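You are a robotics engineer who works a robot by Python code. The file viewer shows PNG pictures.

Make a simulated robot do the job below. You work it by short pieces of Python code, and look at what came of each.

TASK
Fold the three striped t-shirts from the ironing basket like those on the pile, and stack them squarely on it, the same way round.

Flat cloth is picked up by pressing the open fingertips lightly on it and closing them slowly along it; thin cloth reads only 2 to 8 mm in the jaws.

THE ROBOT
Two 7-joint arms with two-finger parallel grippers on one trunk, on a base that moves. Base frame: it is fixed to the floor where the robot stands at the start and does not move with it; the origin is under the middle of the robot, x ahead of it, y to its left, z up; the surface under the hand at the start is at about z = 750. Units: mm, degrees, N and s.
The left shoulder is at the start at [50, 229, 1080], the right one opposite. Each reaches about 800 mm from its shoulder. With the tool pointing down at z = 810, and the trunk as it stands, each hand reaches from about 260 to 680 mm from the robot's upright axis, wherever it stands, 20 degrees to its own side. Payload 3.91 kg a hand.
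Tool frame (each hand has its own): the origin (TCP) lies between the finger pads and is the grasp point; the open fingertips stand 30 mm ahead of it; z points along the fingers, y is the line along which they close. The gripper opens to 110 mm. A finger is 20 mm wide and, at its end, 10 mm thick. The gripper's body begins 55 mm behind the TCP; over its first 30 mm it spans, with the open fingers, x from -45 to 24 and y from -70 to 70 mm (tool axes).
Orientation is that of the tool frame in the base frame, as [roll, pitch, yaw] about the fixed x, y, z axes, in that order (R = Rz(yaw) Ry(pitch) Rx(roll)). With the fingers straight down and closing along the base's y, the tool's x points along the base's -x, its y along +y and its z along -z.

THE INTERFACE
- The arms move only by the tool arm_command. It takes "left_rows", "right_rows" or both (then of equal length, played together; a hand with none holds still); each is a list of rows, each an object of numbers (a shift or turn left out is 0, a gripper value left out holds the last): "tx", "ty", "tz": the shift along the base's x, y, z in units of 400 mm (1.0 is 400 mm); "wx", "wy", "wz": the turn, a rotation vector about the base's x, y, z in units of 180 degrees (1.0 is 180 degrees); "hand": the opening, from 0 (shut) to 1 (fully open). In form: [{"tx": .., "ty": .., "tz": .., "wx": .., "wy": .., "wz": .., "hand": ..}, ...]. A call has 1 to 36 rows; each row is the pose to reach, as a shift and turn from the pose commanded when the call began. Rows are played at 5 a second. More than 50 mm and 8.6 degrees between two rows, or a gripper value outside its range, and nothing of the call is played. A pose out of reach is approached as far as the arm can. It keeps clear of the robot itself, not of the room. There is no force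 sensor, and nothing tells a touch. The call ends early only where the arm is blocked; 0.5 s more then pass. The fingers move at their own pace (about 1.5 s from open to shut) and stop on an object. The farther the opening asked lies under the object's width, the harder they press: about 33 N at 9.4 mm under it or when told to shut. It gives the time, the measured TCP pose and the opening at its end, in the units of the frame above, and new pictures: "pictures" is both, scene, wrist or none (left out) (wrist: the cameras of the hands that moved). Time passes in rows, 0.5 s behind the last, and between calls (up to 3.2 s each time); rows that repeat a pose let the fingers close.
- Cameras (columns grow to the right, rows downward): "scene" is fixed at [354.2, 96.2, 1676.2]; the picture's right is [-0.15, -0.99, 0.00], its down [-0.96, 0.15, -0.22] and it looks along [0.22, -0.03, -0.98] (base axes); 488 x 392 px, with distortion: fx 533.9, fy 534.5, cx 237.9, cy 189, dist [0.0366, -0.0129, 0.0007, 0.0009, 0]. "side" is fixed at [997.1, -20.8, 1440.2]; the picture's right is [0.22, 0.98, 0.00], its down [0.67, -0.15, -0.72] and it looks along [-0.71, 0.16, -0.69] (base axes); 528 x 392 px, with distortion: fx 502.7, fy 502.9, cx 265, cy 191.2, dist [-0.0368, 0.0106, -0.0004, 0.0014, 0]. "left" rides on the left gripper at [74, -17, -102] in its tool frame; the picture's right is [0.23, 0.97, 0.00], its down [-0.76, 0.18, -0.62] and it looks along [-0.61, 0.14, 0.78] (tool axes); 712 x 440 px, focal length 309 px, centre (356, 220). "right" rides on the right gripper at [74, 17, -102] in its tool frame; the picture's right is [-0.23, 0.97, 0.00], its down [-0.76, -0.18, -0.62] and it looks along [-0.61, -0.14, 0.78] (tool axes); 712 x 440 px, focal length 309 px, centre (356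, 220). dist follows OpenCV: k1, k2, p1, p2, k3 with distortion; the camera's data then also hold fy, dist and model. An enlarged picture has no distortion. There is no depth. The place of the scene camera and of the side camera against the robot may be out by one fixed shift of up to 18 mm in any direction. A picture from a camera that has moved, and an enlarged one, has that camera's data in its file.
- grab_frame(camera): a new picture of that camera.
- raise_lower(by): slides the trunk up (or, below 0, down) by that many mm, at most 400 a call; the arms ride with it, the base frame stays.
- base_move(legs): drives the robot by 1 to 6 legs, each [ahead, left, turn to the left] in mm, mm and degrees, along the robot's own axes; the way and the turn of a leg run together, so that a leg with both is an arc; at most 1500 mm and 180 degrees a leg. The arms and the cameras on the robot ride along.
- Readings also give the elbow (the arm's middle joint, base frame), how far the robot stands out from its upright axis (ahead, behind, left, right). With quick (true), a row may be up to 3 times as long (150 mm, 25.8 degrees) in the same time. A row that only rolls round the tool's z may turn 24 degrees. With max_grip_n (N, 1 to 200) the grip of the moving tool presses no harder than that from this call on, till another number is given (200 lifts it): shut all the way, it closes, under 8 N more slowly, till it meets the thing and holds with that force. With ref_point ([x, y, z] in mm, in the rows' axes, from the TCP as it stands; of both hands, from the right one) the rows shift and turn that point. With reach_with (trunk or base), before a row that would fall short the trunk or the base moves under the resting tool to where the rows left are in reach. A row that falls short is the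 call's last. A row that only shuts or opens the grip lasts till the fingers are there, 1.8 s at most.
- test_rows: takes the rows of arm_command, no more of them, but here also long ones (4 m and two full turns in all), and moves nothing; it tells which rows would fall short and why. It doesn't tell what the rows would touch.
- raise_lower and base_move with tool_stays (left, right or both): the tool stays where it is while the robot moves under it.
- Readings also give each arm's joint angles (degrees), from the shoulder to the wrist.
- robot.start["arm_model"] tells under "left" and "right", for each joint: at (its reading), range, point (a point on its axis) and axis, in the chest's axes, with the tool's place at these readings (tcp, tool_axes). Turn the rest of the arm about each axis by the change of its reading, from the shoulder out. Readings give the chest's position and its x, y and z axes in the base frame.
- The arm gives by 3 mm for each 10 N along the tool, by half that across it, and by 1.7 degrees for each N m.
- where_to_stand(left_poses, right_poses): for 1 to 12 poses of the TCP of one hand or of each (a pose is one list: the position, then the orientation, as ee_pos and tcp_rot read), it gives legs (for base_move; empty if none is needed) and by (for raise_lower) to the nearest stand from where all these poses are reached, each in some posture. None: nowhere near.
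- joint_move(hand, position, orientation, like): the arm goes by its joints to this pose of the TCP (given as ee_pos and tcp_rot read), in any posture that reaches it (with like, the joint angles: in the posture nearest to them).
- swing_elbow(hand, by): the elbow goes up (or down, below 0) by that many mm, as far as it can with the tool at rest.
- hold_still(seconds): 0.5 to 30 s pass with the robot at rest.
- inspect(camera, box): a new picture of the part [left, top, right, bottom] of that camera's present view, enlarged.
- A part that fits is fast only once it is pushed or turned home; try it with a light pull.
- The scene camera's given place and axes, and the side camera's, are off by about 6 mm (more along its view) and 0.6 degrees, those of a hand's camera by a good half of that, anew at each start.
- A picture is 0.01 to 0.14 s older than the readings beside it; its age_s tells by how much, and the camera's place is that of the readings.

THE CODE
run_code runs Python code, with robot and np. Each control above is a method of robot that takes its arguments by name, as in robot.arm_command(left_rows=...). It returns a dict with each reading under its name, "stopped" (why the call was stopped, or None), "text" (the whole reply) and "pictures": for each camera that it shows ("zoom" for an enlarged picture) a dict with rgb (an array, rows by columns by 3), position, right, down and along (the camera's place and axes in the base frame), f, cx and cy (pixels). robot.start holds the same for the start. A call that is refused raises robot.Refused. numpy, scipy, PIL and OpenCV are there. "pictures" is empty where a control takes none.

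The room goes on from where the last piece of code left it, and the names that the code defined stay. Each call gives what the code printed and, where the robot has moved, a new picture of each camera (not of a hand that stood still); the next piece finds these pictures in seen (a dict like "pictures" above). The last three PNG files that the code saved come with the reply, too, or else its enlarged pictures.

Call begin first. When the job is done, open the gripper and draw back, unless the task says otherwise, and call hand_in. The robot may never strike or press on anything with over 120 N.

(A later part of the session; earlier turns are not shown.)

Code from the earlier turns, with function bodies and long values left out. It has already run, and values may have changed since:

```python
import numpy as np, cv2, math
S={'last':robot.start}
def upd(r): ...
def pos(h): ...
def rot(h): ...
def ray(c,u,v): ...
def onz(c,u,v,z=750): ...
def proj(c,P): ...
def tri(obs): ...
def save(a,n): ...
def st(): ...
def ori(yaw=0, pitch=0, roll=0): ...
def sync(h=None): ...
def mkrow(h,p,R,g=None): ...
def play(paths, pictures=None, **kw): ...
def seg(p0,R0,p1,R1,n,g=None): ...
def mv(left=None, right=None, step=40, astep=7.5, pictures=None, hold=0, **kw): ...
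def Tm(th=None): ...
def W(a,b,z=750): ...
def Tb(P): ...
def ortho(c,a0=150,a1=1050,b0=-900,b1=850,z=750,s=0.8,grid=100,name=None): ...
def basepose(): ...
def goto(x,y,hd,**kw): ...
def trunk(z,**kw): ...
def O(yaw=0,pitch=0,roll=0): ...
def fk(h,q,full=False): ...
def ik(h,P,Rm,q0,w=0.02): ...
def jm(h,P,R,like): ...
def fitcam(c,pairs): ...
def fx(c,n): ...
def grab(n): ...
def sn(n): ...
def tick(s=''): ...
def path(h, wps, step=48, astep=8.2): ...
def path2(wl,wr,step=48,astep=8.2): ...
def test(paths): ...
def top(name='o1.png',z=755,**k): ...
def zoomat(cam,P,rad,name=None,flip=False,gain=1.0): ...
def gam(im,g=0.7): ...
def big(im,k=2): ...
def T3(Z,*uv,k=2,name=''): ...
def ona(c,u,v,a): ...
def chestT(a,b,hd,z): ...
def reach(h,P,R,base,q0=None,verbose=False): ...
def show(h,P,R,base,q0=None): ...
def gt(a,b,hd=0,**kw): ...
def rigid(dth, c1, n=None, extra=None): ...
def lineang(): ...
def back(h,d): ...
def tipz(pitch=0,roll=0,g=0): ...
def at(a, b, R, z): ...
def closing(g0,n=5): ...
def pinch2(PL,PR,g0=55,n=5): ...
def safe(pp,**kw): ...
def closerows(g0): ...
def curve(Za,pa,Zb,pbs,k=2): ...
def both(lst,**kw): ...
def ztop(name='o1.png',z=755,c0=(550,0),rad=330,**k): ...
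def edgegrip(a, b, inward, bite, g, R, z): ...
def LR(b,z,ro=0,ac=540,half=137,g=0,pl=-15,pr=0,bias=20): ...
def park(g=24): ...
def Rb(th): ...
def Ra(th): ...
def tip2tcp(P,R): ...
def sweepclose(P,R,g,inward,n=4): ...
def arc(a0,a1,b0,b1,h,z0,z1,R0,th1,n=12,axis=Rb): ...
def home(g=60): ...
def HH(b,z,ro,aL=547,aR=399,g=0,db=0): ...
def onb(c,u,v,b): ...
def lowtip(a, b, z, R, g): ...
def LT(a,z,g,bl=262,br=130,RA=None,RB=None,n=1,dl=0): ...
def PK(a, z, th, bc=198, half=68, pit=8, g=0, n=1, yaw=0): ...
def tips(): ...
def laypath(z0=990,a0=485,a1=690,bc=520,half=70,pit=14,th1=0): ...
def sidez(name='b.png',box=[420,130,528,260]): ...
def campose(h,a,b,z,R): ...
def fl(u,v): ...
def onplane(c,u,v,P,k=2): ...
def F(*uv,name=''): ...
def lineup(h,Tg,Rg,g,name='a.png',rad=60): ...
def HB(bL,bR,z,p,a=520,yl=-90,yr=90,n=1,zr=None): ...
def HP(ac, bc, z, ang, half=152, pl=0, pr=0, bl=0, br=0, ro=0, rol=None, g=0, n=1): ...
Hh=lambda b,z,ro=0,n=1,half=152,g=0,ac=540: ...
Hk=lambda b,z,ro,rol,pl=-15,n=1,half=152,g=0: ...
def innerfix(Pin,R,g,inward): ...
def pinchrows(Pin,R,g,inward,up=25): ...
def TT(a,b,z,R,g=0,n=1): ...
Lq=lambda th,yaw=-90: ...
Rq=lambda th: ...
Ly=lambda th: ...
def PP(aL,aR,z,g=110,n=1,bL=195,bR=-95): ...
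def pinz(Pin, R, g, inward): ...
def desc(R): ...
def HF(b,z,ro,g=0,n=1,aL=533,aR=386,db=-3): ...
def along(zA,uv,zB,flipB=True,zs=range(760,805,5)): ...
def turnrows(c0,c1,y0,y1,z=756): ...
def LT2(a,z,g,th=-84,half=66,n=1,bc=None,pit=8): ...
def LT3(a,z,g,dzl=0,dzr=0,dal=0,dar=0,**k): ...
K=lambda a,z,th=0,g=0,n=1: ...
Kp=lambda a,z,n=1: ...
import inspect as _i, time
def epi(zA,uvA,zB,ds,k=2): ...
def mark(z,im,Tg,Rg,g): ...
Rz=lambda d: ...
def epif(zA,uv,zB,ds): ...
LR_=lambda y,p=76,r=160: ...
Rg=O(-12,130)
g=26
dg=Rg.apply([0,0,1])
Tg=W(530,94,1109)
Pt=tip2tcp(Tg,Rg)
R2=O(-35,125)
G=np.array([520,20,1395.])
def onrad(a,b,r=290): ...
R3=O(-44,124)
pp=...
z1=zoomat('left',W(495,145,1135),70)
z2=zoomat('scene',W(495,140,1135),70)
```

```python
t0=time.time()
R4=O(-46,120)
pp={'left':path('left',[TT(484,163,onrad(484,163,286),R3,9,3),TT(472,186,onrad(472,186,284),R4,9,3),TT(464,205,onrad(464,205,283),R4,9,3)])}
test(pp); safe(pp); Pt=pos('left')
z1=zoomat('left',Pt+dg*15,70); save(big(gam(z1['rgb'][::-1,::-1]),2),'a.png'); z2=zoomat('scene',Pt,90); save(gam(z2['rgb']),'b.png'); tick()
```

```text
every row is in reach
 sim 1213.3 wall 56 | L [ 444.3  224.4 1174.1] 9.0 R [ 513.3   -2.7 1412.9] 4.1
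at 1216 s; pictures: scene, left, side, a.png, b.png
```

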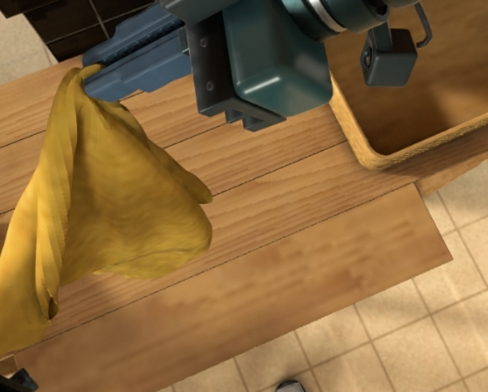

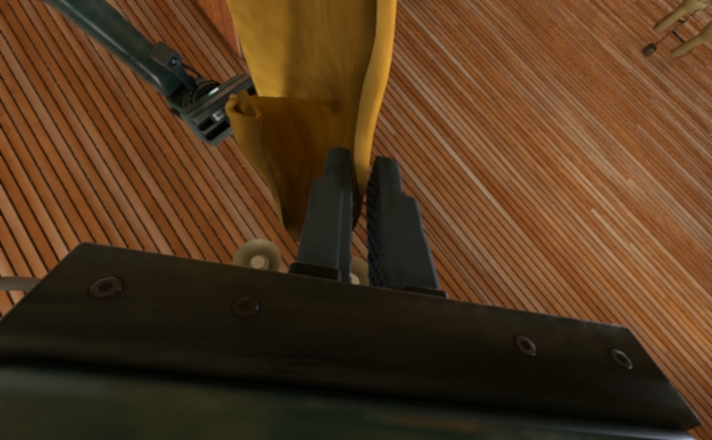

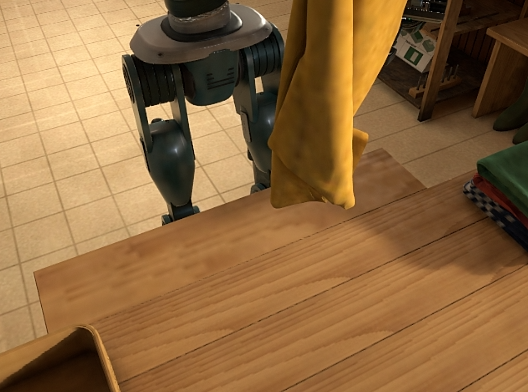

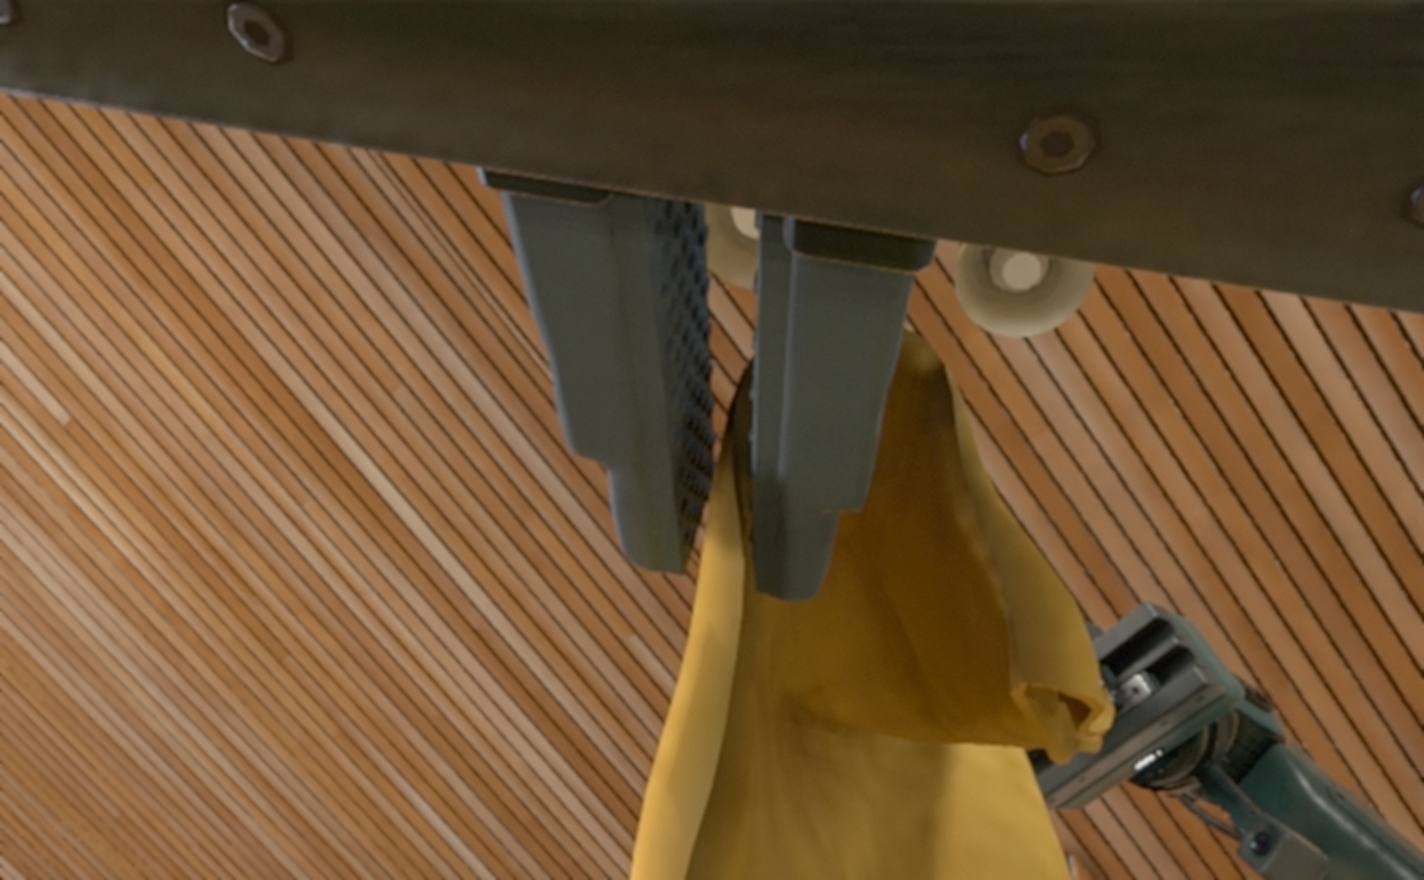

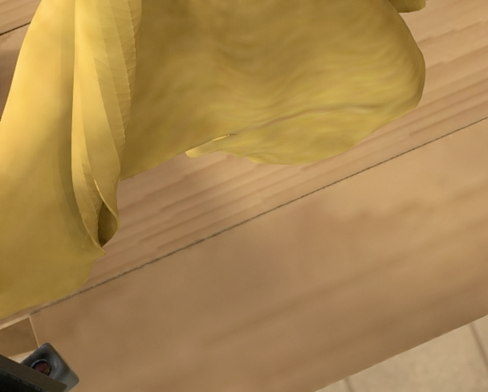

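```python
t0=time.time()
R5=O(-35,122)
pp={'left':path('left',[TT(464,205,onrad(464,205,283),R4,0,2),TT(520,170,onrad(520,170,286),R3,0,4),TT(590,115,onrad(590,115,288),R5,0,4),TT(630,75,onrad(630,75,288),R5,0,4),TT(630,75,onrad(630,75,288),R5,0,3)])}
test(pp); safe(pp); Pt=pos('left')
z1=zoomat('left',Pt+dg*15,80); save(big(gam(z1['rgb'][::-1,::-1]),2),'a.png'); z2=zoomat('scene',W(570,70,1130),110); save(big(gam(z2['rgb']),2),'b.png'); tick()
```

```text
every row is in reach
 sim 1221.0 wall 68 | L [ 607.2   88.1 1119.1] 2.4 R [ 513.4   -3.  1412.7] 4.1
at 1224 s; pictures: scene, left, side, a.png, b.png
```

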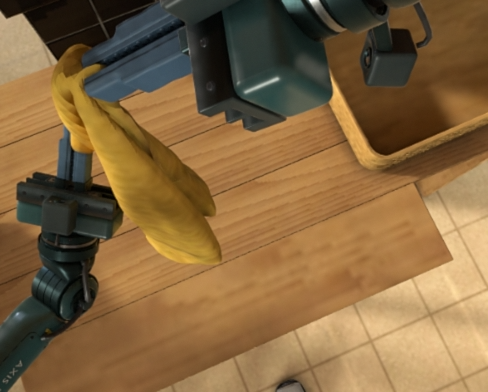

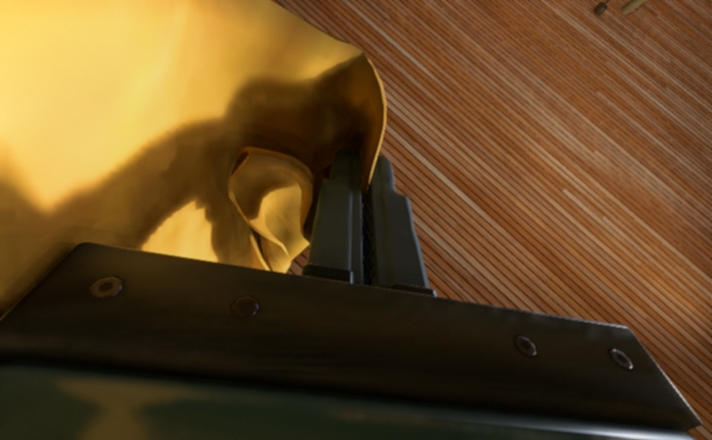

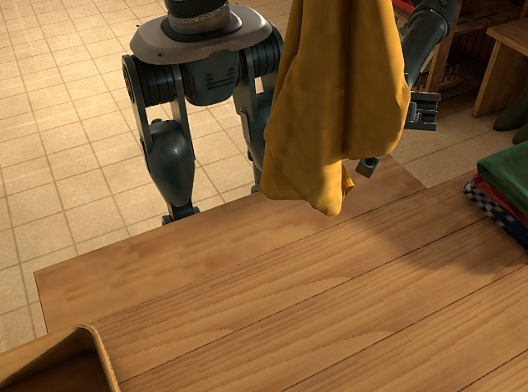

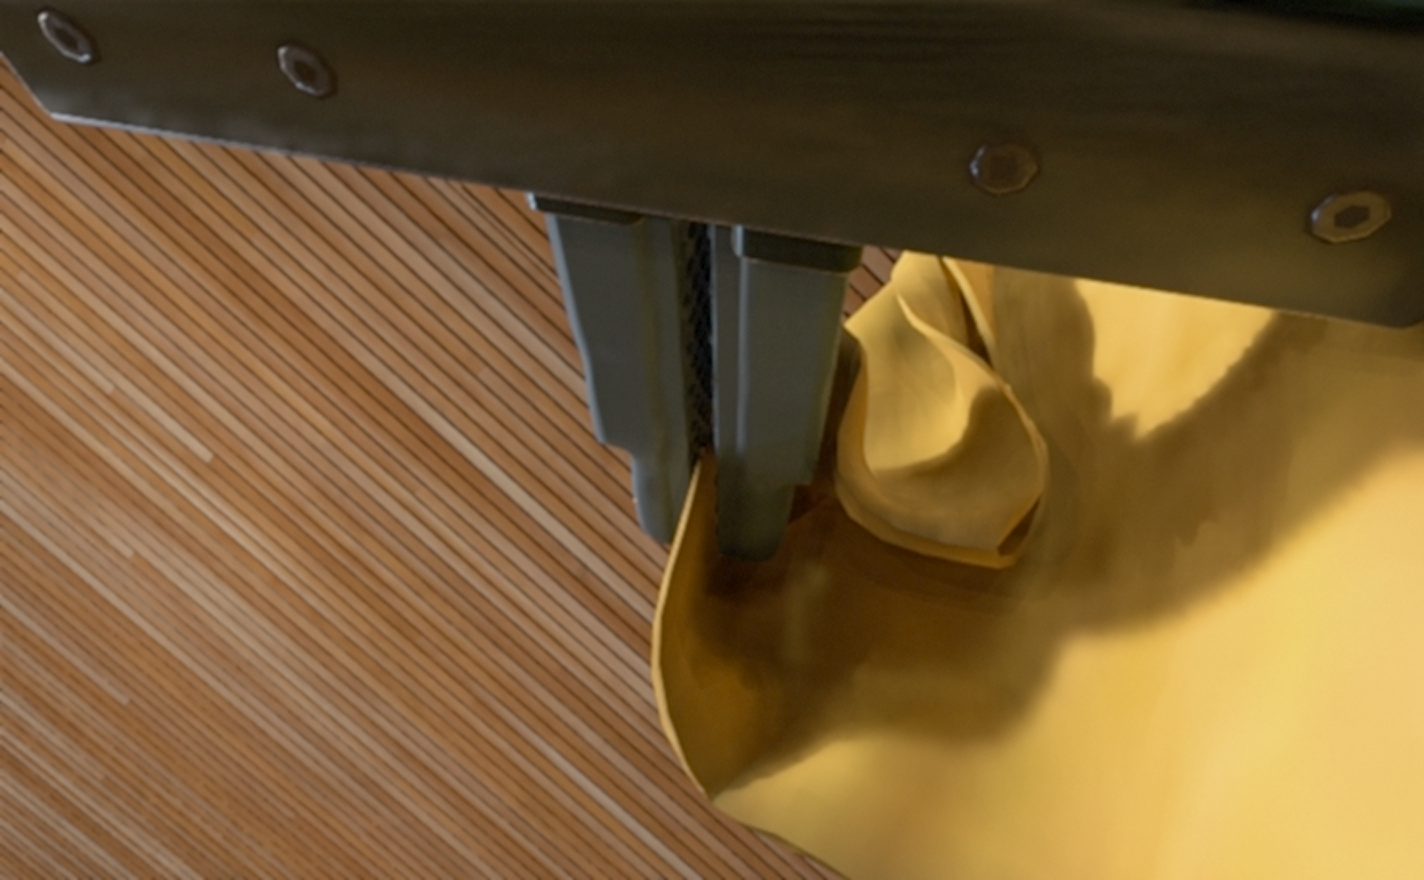

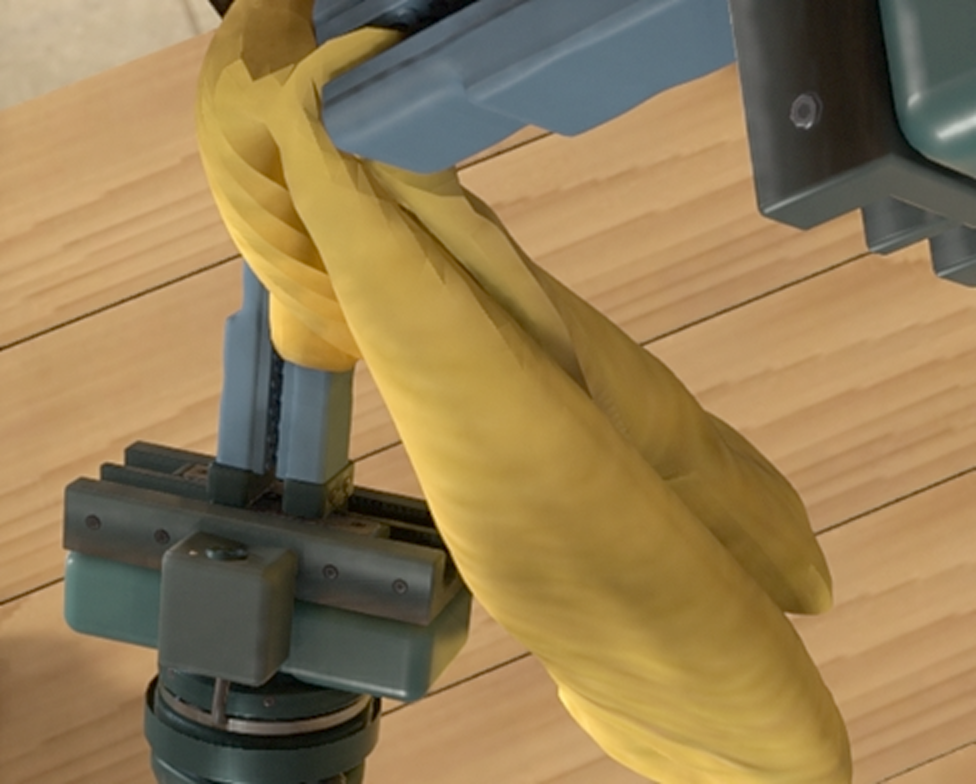

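```python
t0=time.time()
RrA=O(75,55)
lst=[(TT(570,140,1135,O(-35,120)),TT(520,20,1395,RrA)),
     (TT(510,205,1180,O(-35,100)),TT(520,10,1380,RrA)),
     (TT(480,235,1225,O(-35,60)),TT(530,-25,1330,O(82,45))),
     (TT(460,235,1262,O(-60,35)),TT(550,-42,1280,O(105,25),0,3))]
pp=both(lst,step=35); print(len(pp['left'])); test(pp); safe(pp); upd(robot.hold_still(seconds=1.0)); tick(); print(tips(),S['last']['left_joint angles'])
z2=zoomat('scene',W(505,100,1230),130); save(big(gam(z2['rgb']),2),'b.png')
```

```text
17
every row is in reach
 sim 1228.9 wall 37 | L [ 447.8  250.5 1286.3] 2.4 R [ 554.2  -53.3 1305.5] 4.1
(array([ 456.4,  235.5, 1261.8]), array([ 551. ,  -40.9, 1278.3])) [122.4, 60.6, -95.2, 114.4, 116.8, -68.8, -3.6]
at 1230 s; pictures: scene, right, left, side, b.png
```

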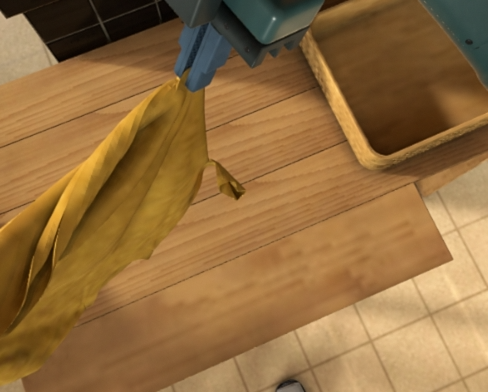

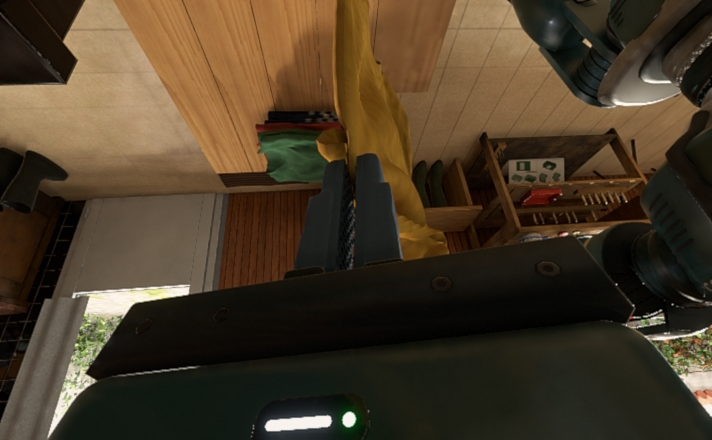

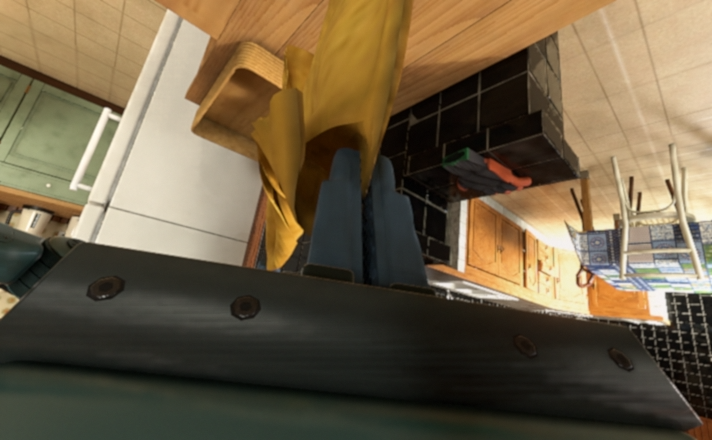

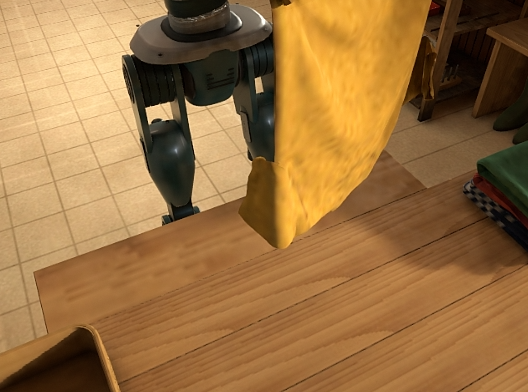

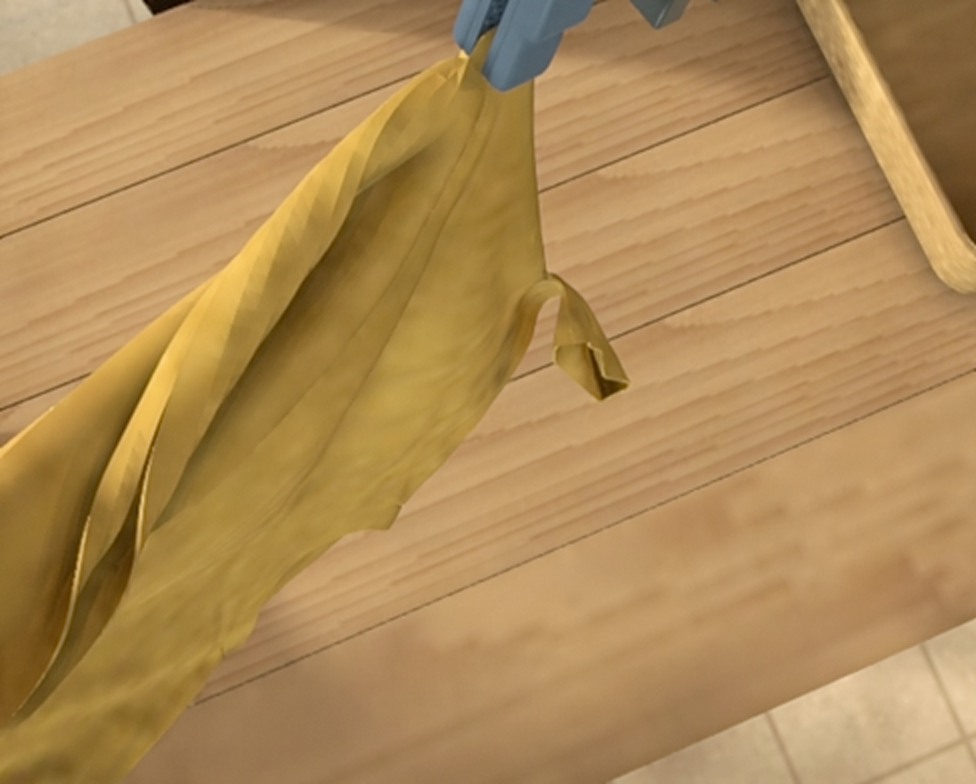

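```python
t0=time.time()
z2=zoomat('scene',W(480,100,880),110); save(big(gam(z2['rgb'],0.6),2),'b.png')
def HV(b,z,roL=0,roR=0,pl=20,pr=-15,half=147,ac=540,ang=90,g=0,n=1,gl=None,dzl=0,dbl=0,br=-20):
    u=np.array([-np.sin(np.radians(ang)),np.cos(np.radians(ang))])
    A=Ra(roL)*O(-90+ang,pl); B=Ra(roR)*O(90+ang+br,pr)
    return (TT(ac+half*u[0],b+half*u[1]+dbl,z+dzl,A,g if gl is None else gl,n),TT(ac-half*u[0],b-half*u[1],z,B,g,n))
gt(76,85,0); print(tips())
pp=both([HV(70,1245,pl=25,pr=5,ang=45,ac=545,br=-10),HV(35,1220,pl=22,pr=-8,ang=70,br=-15),HV(10,1200)]); print(len(pp['left'])); test(pp); tick()
```

```text
base [ 50.7 101.4  14.6] table [75.2 84.8]
(array([ 510.3,  231.4, 1261.7]), array([ 601.6,  -46.3, 1280.2]))
11
every row is in reach
 sim 1233.5 wall 38 | L [ 501.9  246.5 1286.2] 2.4 R [ 604.7  -58.6 1307.4] 4.1
at 1234 s; pictures: scene, right, left, side, b.png
```

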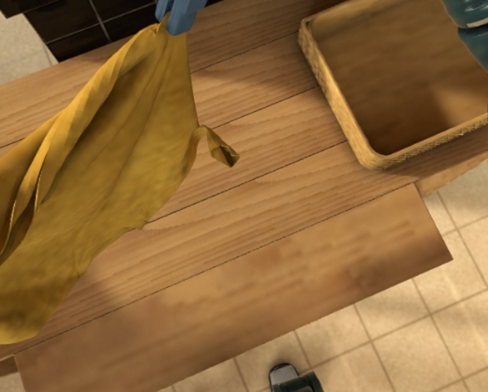

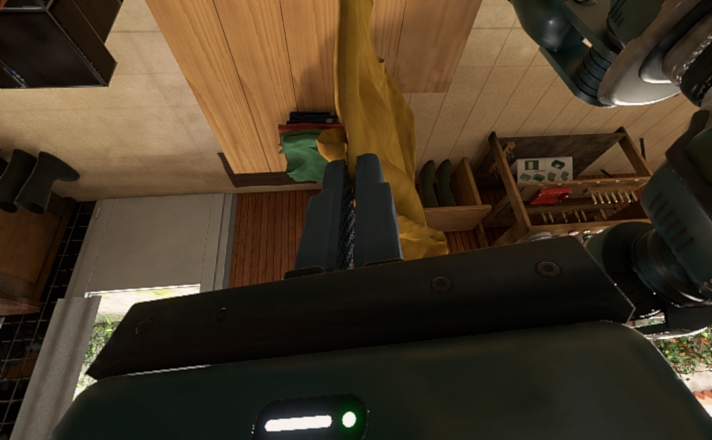

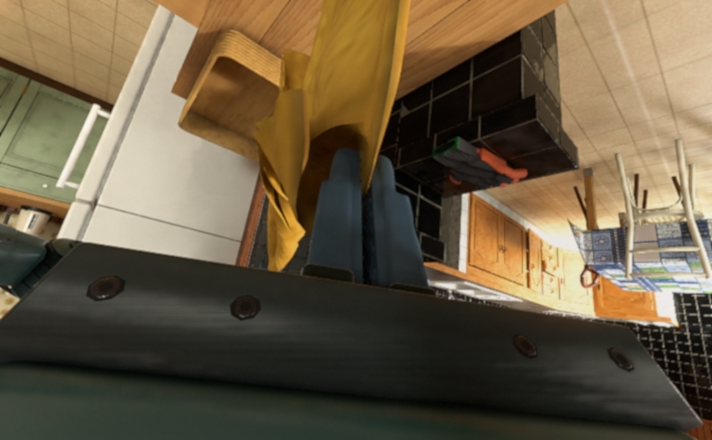

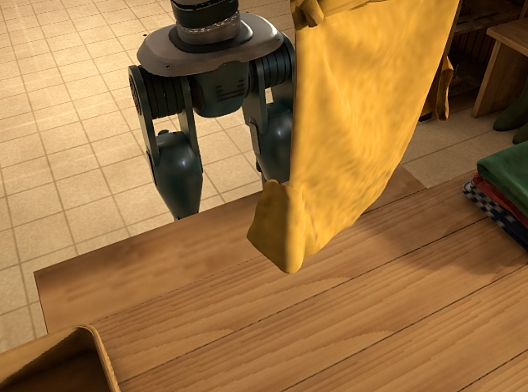

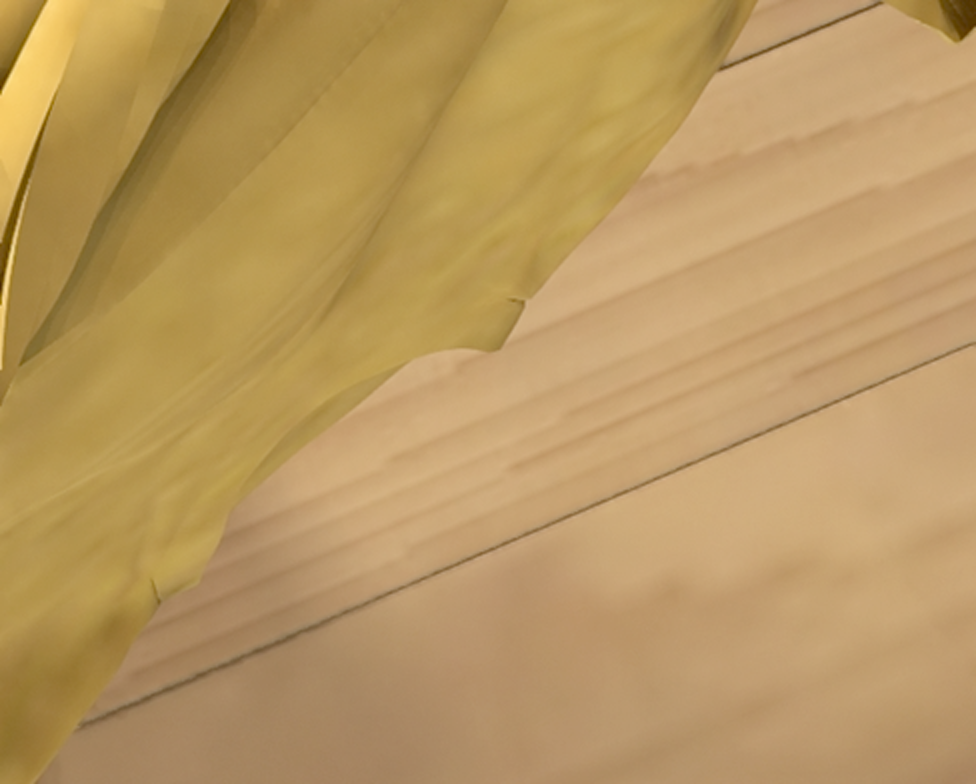

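```python
t0=time.time()
safe(pp); upd(robot.hold_still(seconds=1.5)); print(tips()); tick(); st()
save(big(gam(grab('side')['rgb']),2),'b.png')
```

```text
(array([ 395.2,    9.4, 1197.7]), array([ 686.6,   11.3, 1198.8]))
 sim 1243.1 wall 68 | L [ 385.     9.5 1225.9] 2.8 R [ 679.4   13.8 1227.8] 4.1
clock 1243.1
left_ee_pos [369.4, 108.8, 1225.9]
left_tcp_rot [-179.8, 20.0, -165.1]
left_opening 2.8
left_joint angles [139.5, 0.4, -101.0, 109.9, 115.3, -71.1, 102.6]
left_elbow [243.8, 373.4, 1505.1]
right_ee_pos [652.7, 189.2, 1227.8]
right_tcp_rot [-179.8, -14.7, -5.1]
right_opening 4.1
right_joint angles [105.1, 9.1, -89.0, 56.3, 87.1, -95.1, -113.8]
right_elbow [451.5, -56.4, 1352.4]
robot x, y, heading [50.9, 101.5, 14.6]
chest position [52.1, 101.5, 1270.6]
trunk travel left (down, up) [-491.0, 12.0]
at 1244 s; pictures: scene, right, left, side, b.png
```

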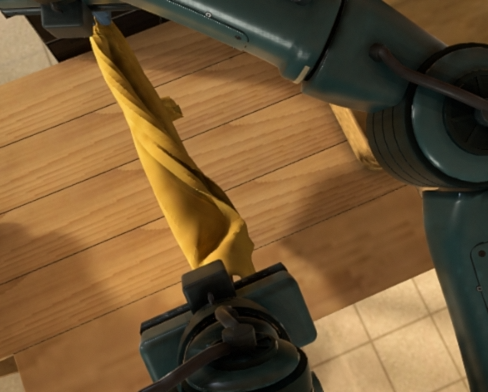

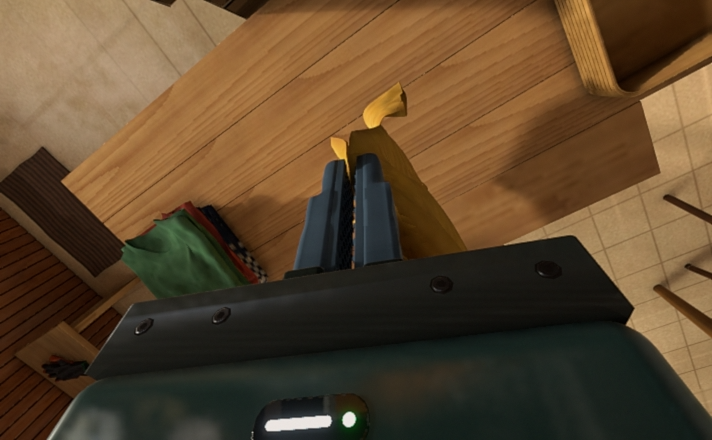

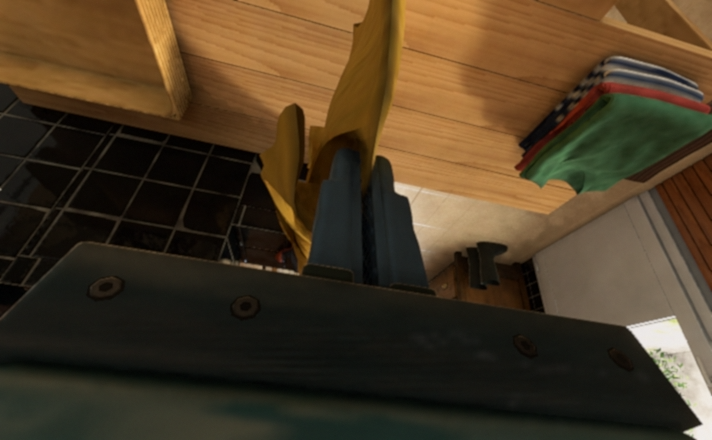

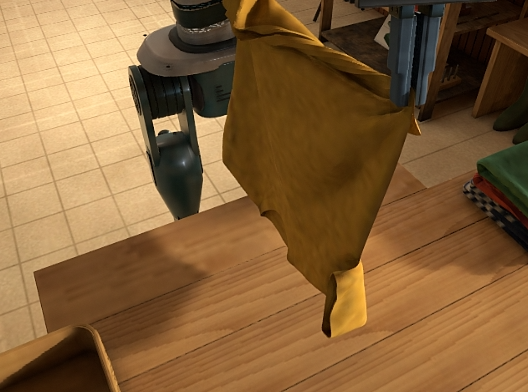

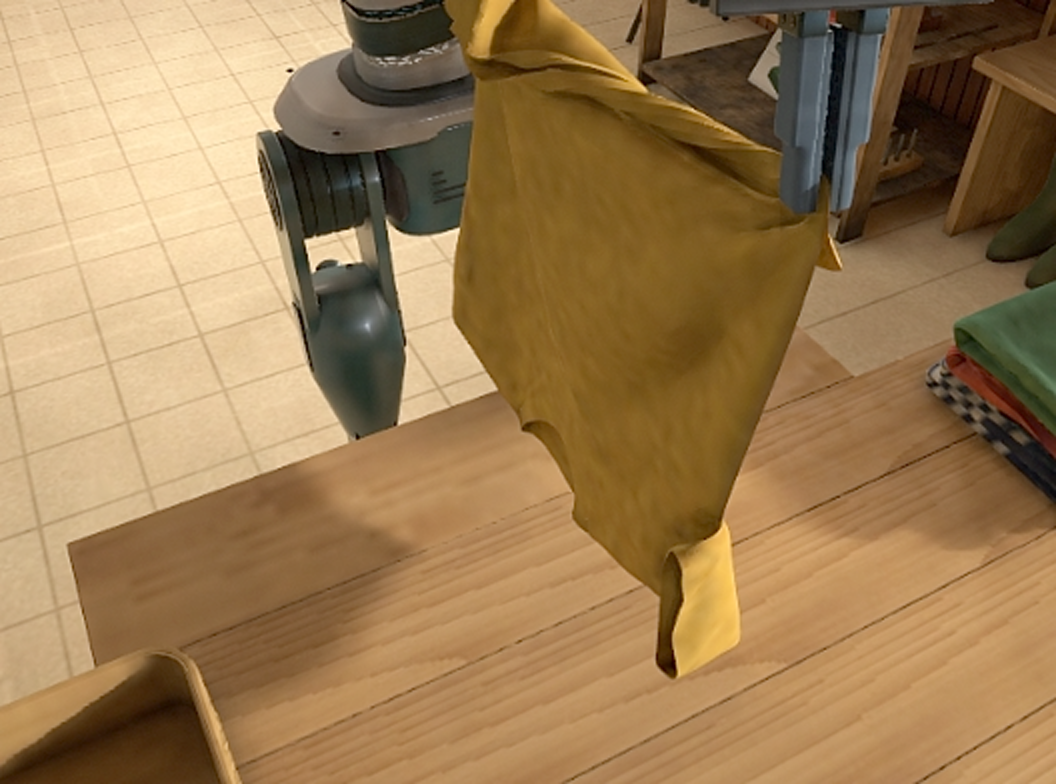

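```python
cs=grab('side')
for uv in ((522,428),(575,520),(455,318),(660,592),(722,522)): print(uv,np.round(onb(cs,uv[0]/2,uv[1]/2,8)))
qL=S['last']['left_joint angles']; qR=S['last']['right_joint angles']
for base,args in [((76,280,0,1270),(335,1180,0,0)),((76,280,0,1270),(192,1070,0,0)),((76,140,0,1270),(192,1070,0,0)),((76,140,0,1270),(62,945,12,6)),((76,10,0,1200),(62,945,12,6)),((76,10,0,1200),(-60,812,24,15)),((76,-40,0,1180),(-92,768,30,25))]:
    l,r=HV(*args); print(base,args); show('left',l[0],l[1],base,qL); show('right',r[0],r[1],base,qR)
```

```text
(522, 428) [421.   8. 820.]
(575, 520) [515.   8. 798.]
(455, 318) [286.   8. 844.]
(660, 592) [633.   8. 847.]
(722, 522) [679.   8. 976.]
(76, 280, 0, 1270) (335, 1180, 0, 0)
l [ 383.  335. 1208.] err 0 clear 248 ext 284 [ 141.   24. -107.  132.  110.  -69.  100.]
r [ 680.  338. 1209.] err 0 clear 351 ext 604 [ 104.  -18.  -90.   25.   86.  -93. -118.]
(76, 280, 0, 1270) (192, 1070, 0, 0)
l [ 383.  192. 1098.] err 0 clear 254 ext 371 [ 130.  -12. -113.  113.  100.  -58.  118.]
r [ 680.  195. 1099.] err 0 clear 458 ext 532 [  94.   15.  -94.   66.   80.  -84. -108.]
(76, 140, 0, 1270) (192, 1070, 0, 0)
l [ 383.  192. 1098.] err 0 clear 247 ext 261 [ 130.   14. -119.  137.   86.  -60.  119.]
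r [ 680.  195. 1099.] err 0 clear 378 ext 590 [  93.  -12.  -94.   38.   82.  -84. -109.]
(76, 140, 0, 1270) (62, 945, 12, 6)
l [383.  56. 973.] err 0 clear 269 ext 418 [ 108.  -23. -123.  101.   87.  -68.  120.]
r [680.  62. 974.] err 0 clear 455 ext 540 [  81.   15.  -97.   63.   75.  -69. -107.]
(76, 10, 0, 1200) (62, 945, 12, 6)
l [383.  56. 973.] err 0 clear 242 ext 297 [ 125.   -2. -125.  130.   86.  -62.  122.]
r [680.  62. 974.] err 0 clear 394 ext 580 [  87.   -7.  -94.   44.   80.  -76. -106.]
(76, 10, 0, 1200) (-60, 812, 24, 15)
l [383. -71. 838.] err 0 clear 279 ext 472 [  82.  -23. -123.   86.   74.  -90.  111.]
r [680. -65. 841.] err 0 clear 450 ext 552 [  73.   16.  -95.   59.   77.  -57. -112.]
(76, -40, 0, 1180) (-92, 768, 30, 25)
l [ 383. -106.  792.] err 0 clear 278 ext 489 [  76.  -23. -124.   81.   71.  -95.  108.]
r [ 680. -102.  795.] err 0 clear 444 ext 560 [  67.   16.  -90.   55.   82.  -49. -119.]
at 1247 s; pictures: none, as the robot has not moved
```

```python
for uv,a in (((522,428),485),((575,520),595),((722,522),715)): print(uv,np.round(ona(cs,uv[0]/2,uv[1]/2,a)))
zl=zoomat('left',W(540,0,840),160); save(big(gam(zl['rgb'][::-1,::-1],0.6),2),'a.png')
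zc=zoomat('scene',W(540,0,840),200); save(big(gam(zc['rgb'],0.6),2),'b.png')
```

```text
(522, 428) [485. -25. 895.]
(575, 520) [595. -42. 915.]
(722, 522) [ 715.  -28. 1038.]
at 1247 s; pictures: a.png, b.png
```

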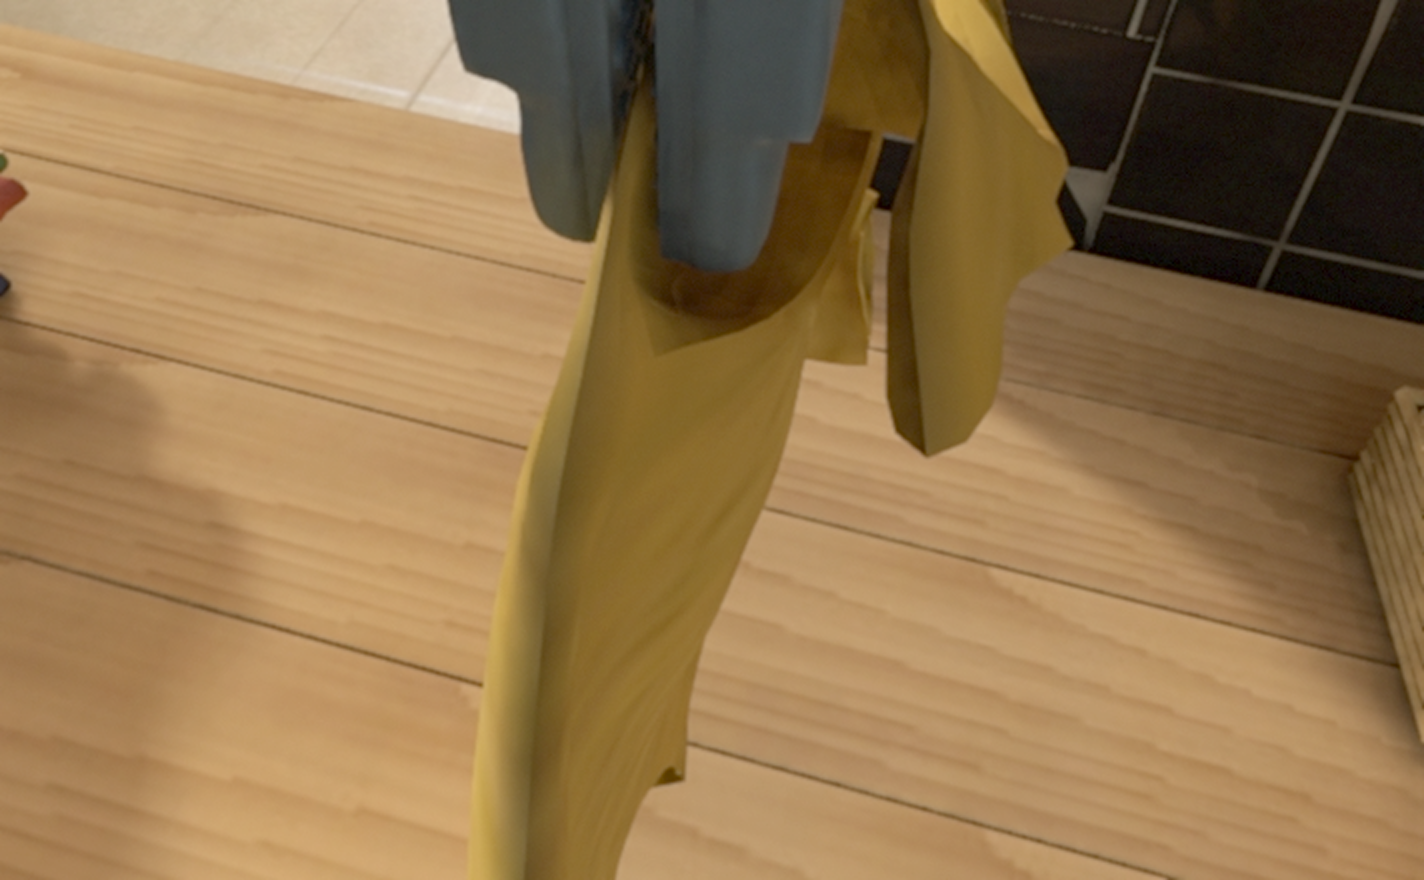

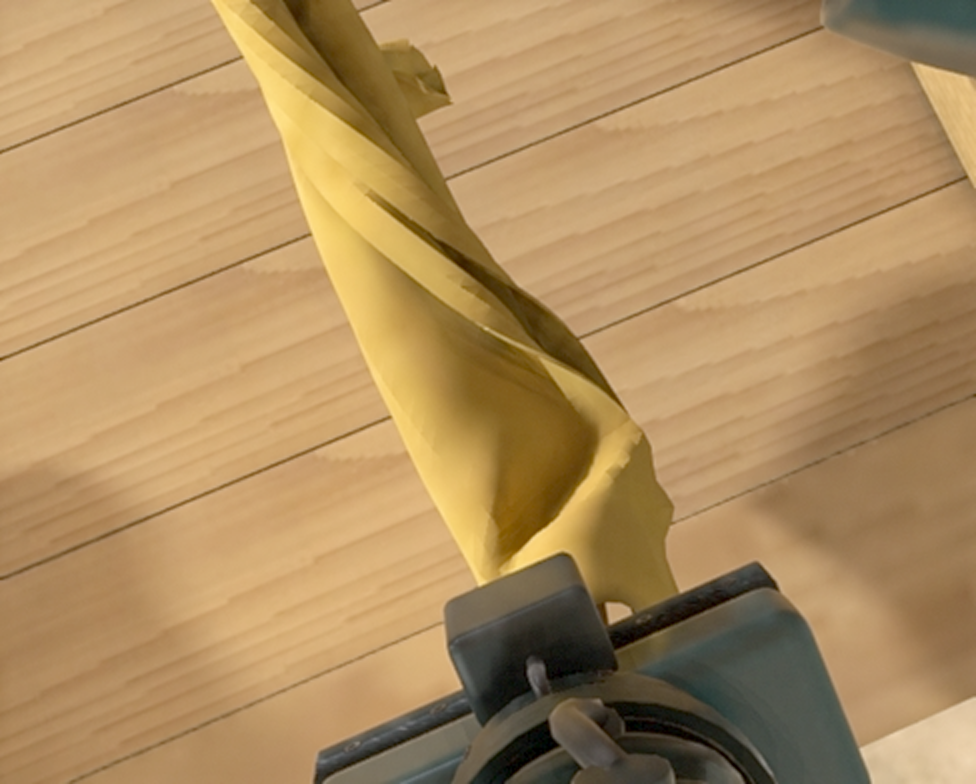

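```python
Z=[zl,cs,zc]
T3(Z,fl(685,780),(575,520),None,name='neck far'); T3(Z,fl(685,780),(522,428),None,name='neck near')
T3(Z,fl(868,363),(675,677),(450,103),name='far sleeve low')
T3(Z,fl(928,455),(478,70),None,name='corner1?')
```

```text
neck far [520.7   2.7 807. ] [1.3 1.3]
neck near [477.9  -9.7 884.7] [10.7 10.7]
far sleeve low [692.5 -36.2 854.2] [ 7.3 13.7  7.2]
corner1? [ 405.8  -22.1 1149. ] [6.4 6.4]
at 1247 s; pictures: none, as the robot has not moved
```

```python
t0=time.time()
def HW(bL,zL,bR,zR,roL=0,roR=0,n=1,pl=20,pr=-15,gl=0,gr=0,aL=395,aR=685):
    return (TT(aL,bL,zL,Ra(roL)*O(0,pl),gl,n),TT(aR,bR,zR,Ra(roR)*O(160,pr),gr,n))
safe(both([HW(10,1160,10,1212,n=4)]))
gt(76,200,0); upd(robot.hold_still(seconds=1.0)); print(tips())
zl=zoomat('left',W(540,125,820),200); zs=sidez(None,[230,120,480,306])
save(big(gam(zl['rgb'][::-1,::-1],0.6),2),'a.png'); save(big(gam(zs['rgb'],0.6),2),'b.png'); Z=[zl,zs]; tick()
```

```text
base [ 23.5 208.8  14.9] table [ 76.7 195.6]
(array([ 396.6,  125. , 1161.3]), array([ 685. ,  128.3, 1212. ]))
 sim 1251.8 wall 47 | L [ 386.3  125.1 1189.5] 2.8 R [ 677.9  130.8 1241. ] 4.1
at 1253 s; pictures: scene, right, left, side, a.png, b.png
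```

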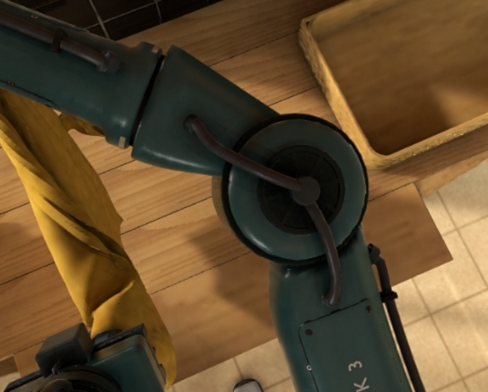

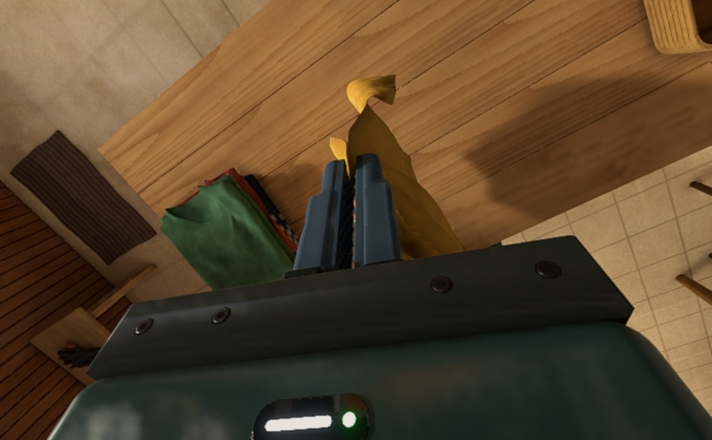

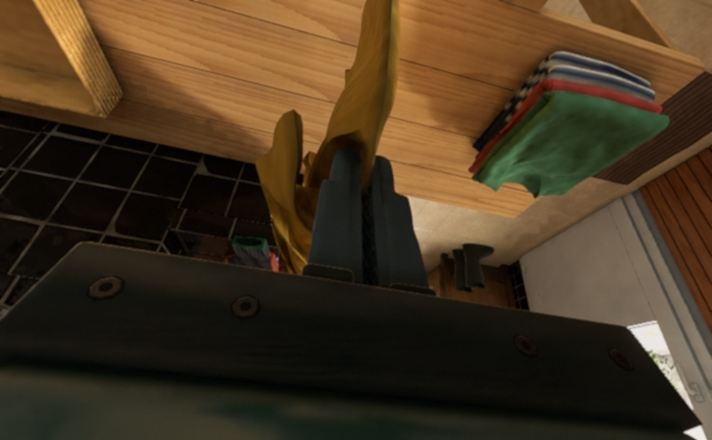

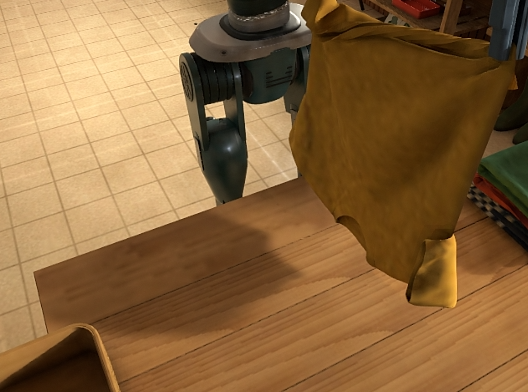

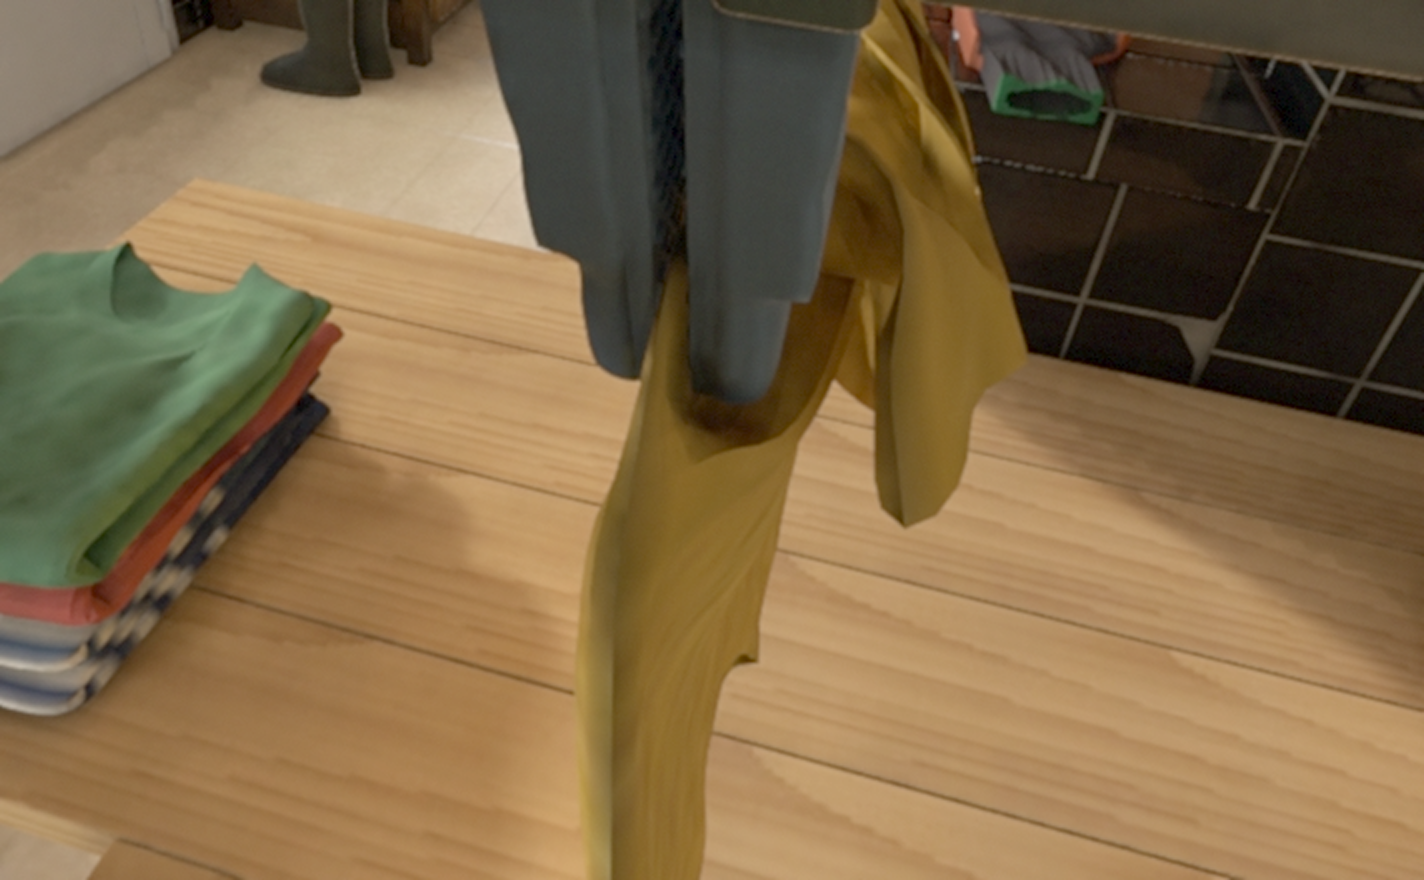

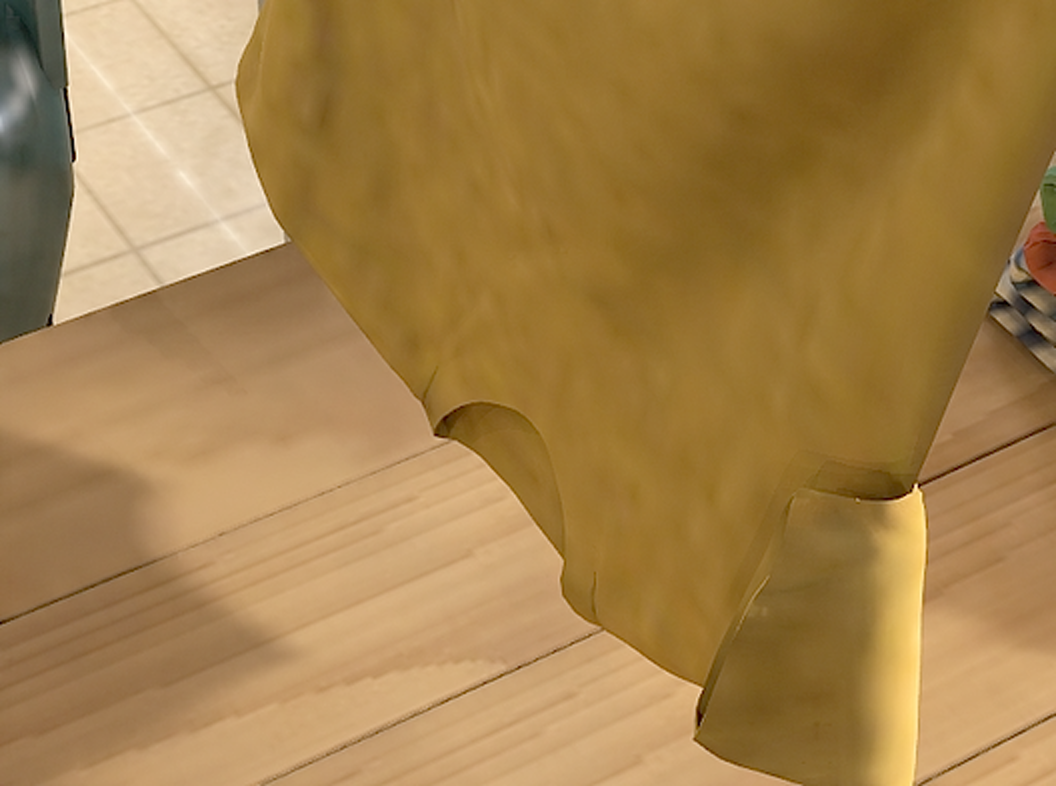

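```python
X=T3(Z,fl(757,660),(562,592),name='neck far')
for uv in ((435,437),(562,592),(918,487)): print(uv,np.round(onb(zs,uv[0]/2,uv[1]/2,X[1])))
```

```text
neck far [576.5 110.1 803.7] [4.1 4.1]
(435, 437) [494. 110. 814.]
(562, 592) [582. 110. 811.]
(918, 487) [708. 110. 997.]
at 1253 s; pictures: none, as the robot has not moved
```

```python
t0=time.time()
Hs=lambda b,z,roL=0,roR=0,n=1,db=0,dz=-52: HW(b+db,z+dz,b,z,roL,roR,n)
gt(76,275,0); print(tips())
safe(both([Hs(325,1190,n=5),Hs(325,1187,n=4)])); tick()
q=[Hs(285,1163),Hs(225,1120),Hs(182,1076)]
pq=path2([x[0] for x in q],[x[1] for x in q],step=140,astep=20); test(pq)
```

```text
base [  2.6 289.5  15. ] table [ 77.4 279. ]
(array([ 395.6,  205.1, 1161.2]), array([ 684.6,  211.2, 1213.5]))
 sim 1260.3 wall 54 | L [ 385.3  324.4 1162.6] 2.8 R [ 676.9  327.4 1216.9] 4.1
every row is in reach
at 1261 s; pictures: scene, right, left, side
```

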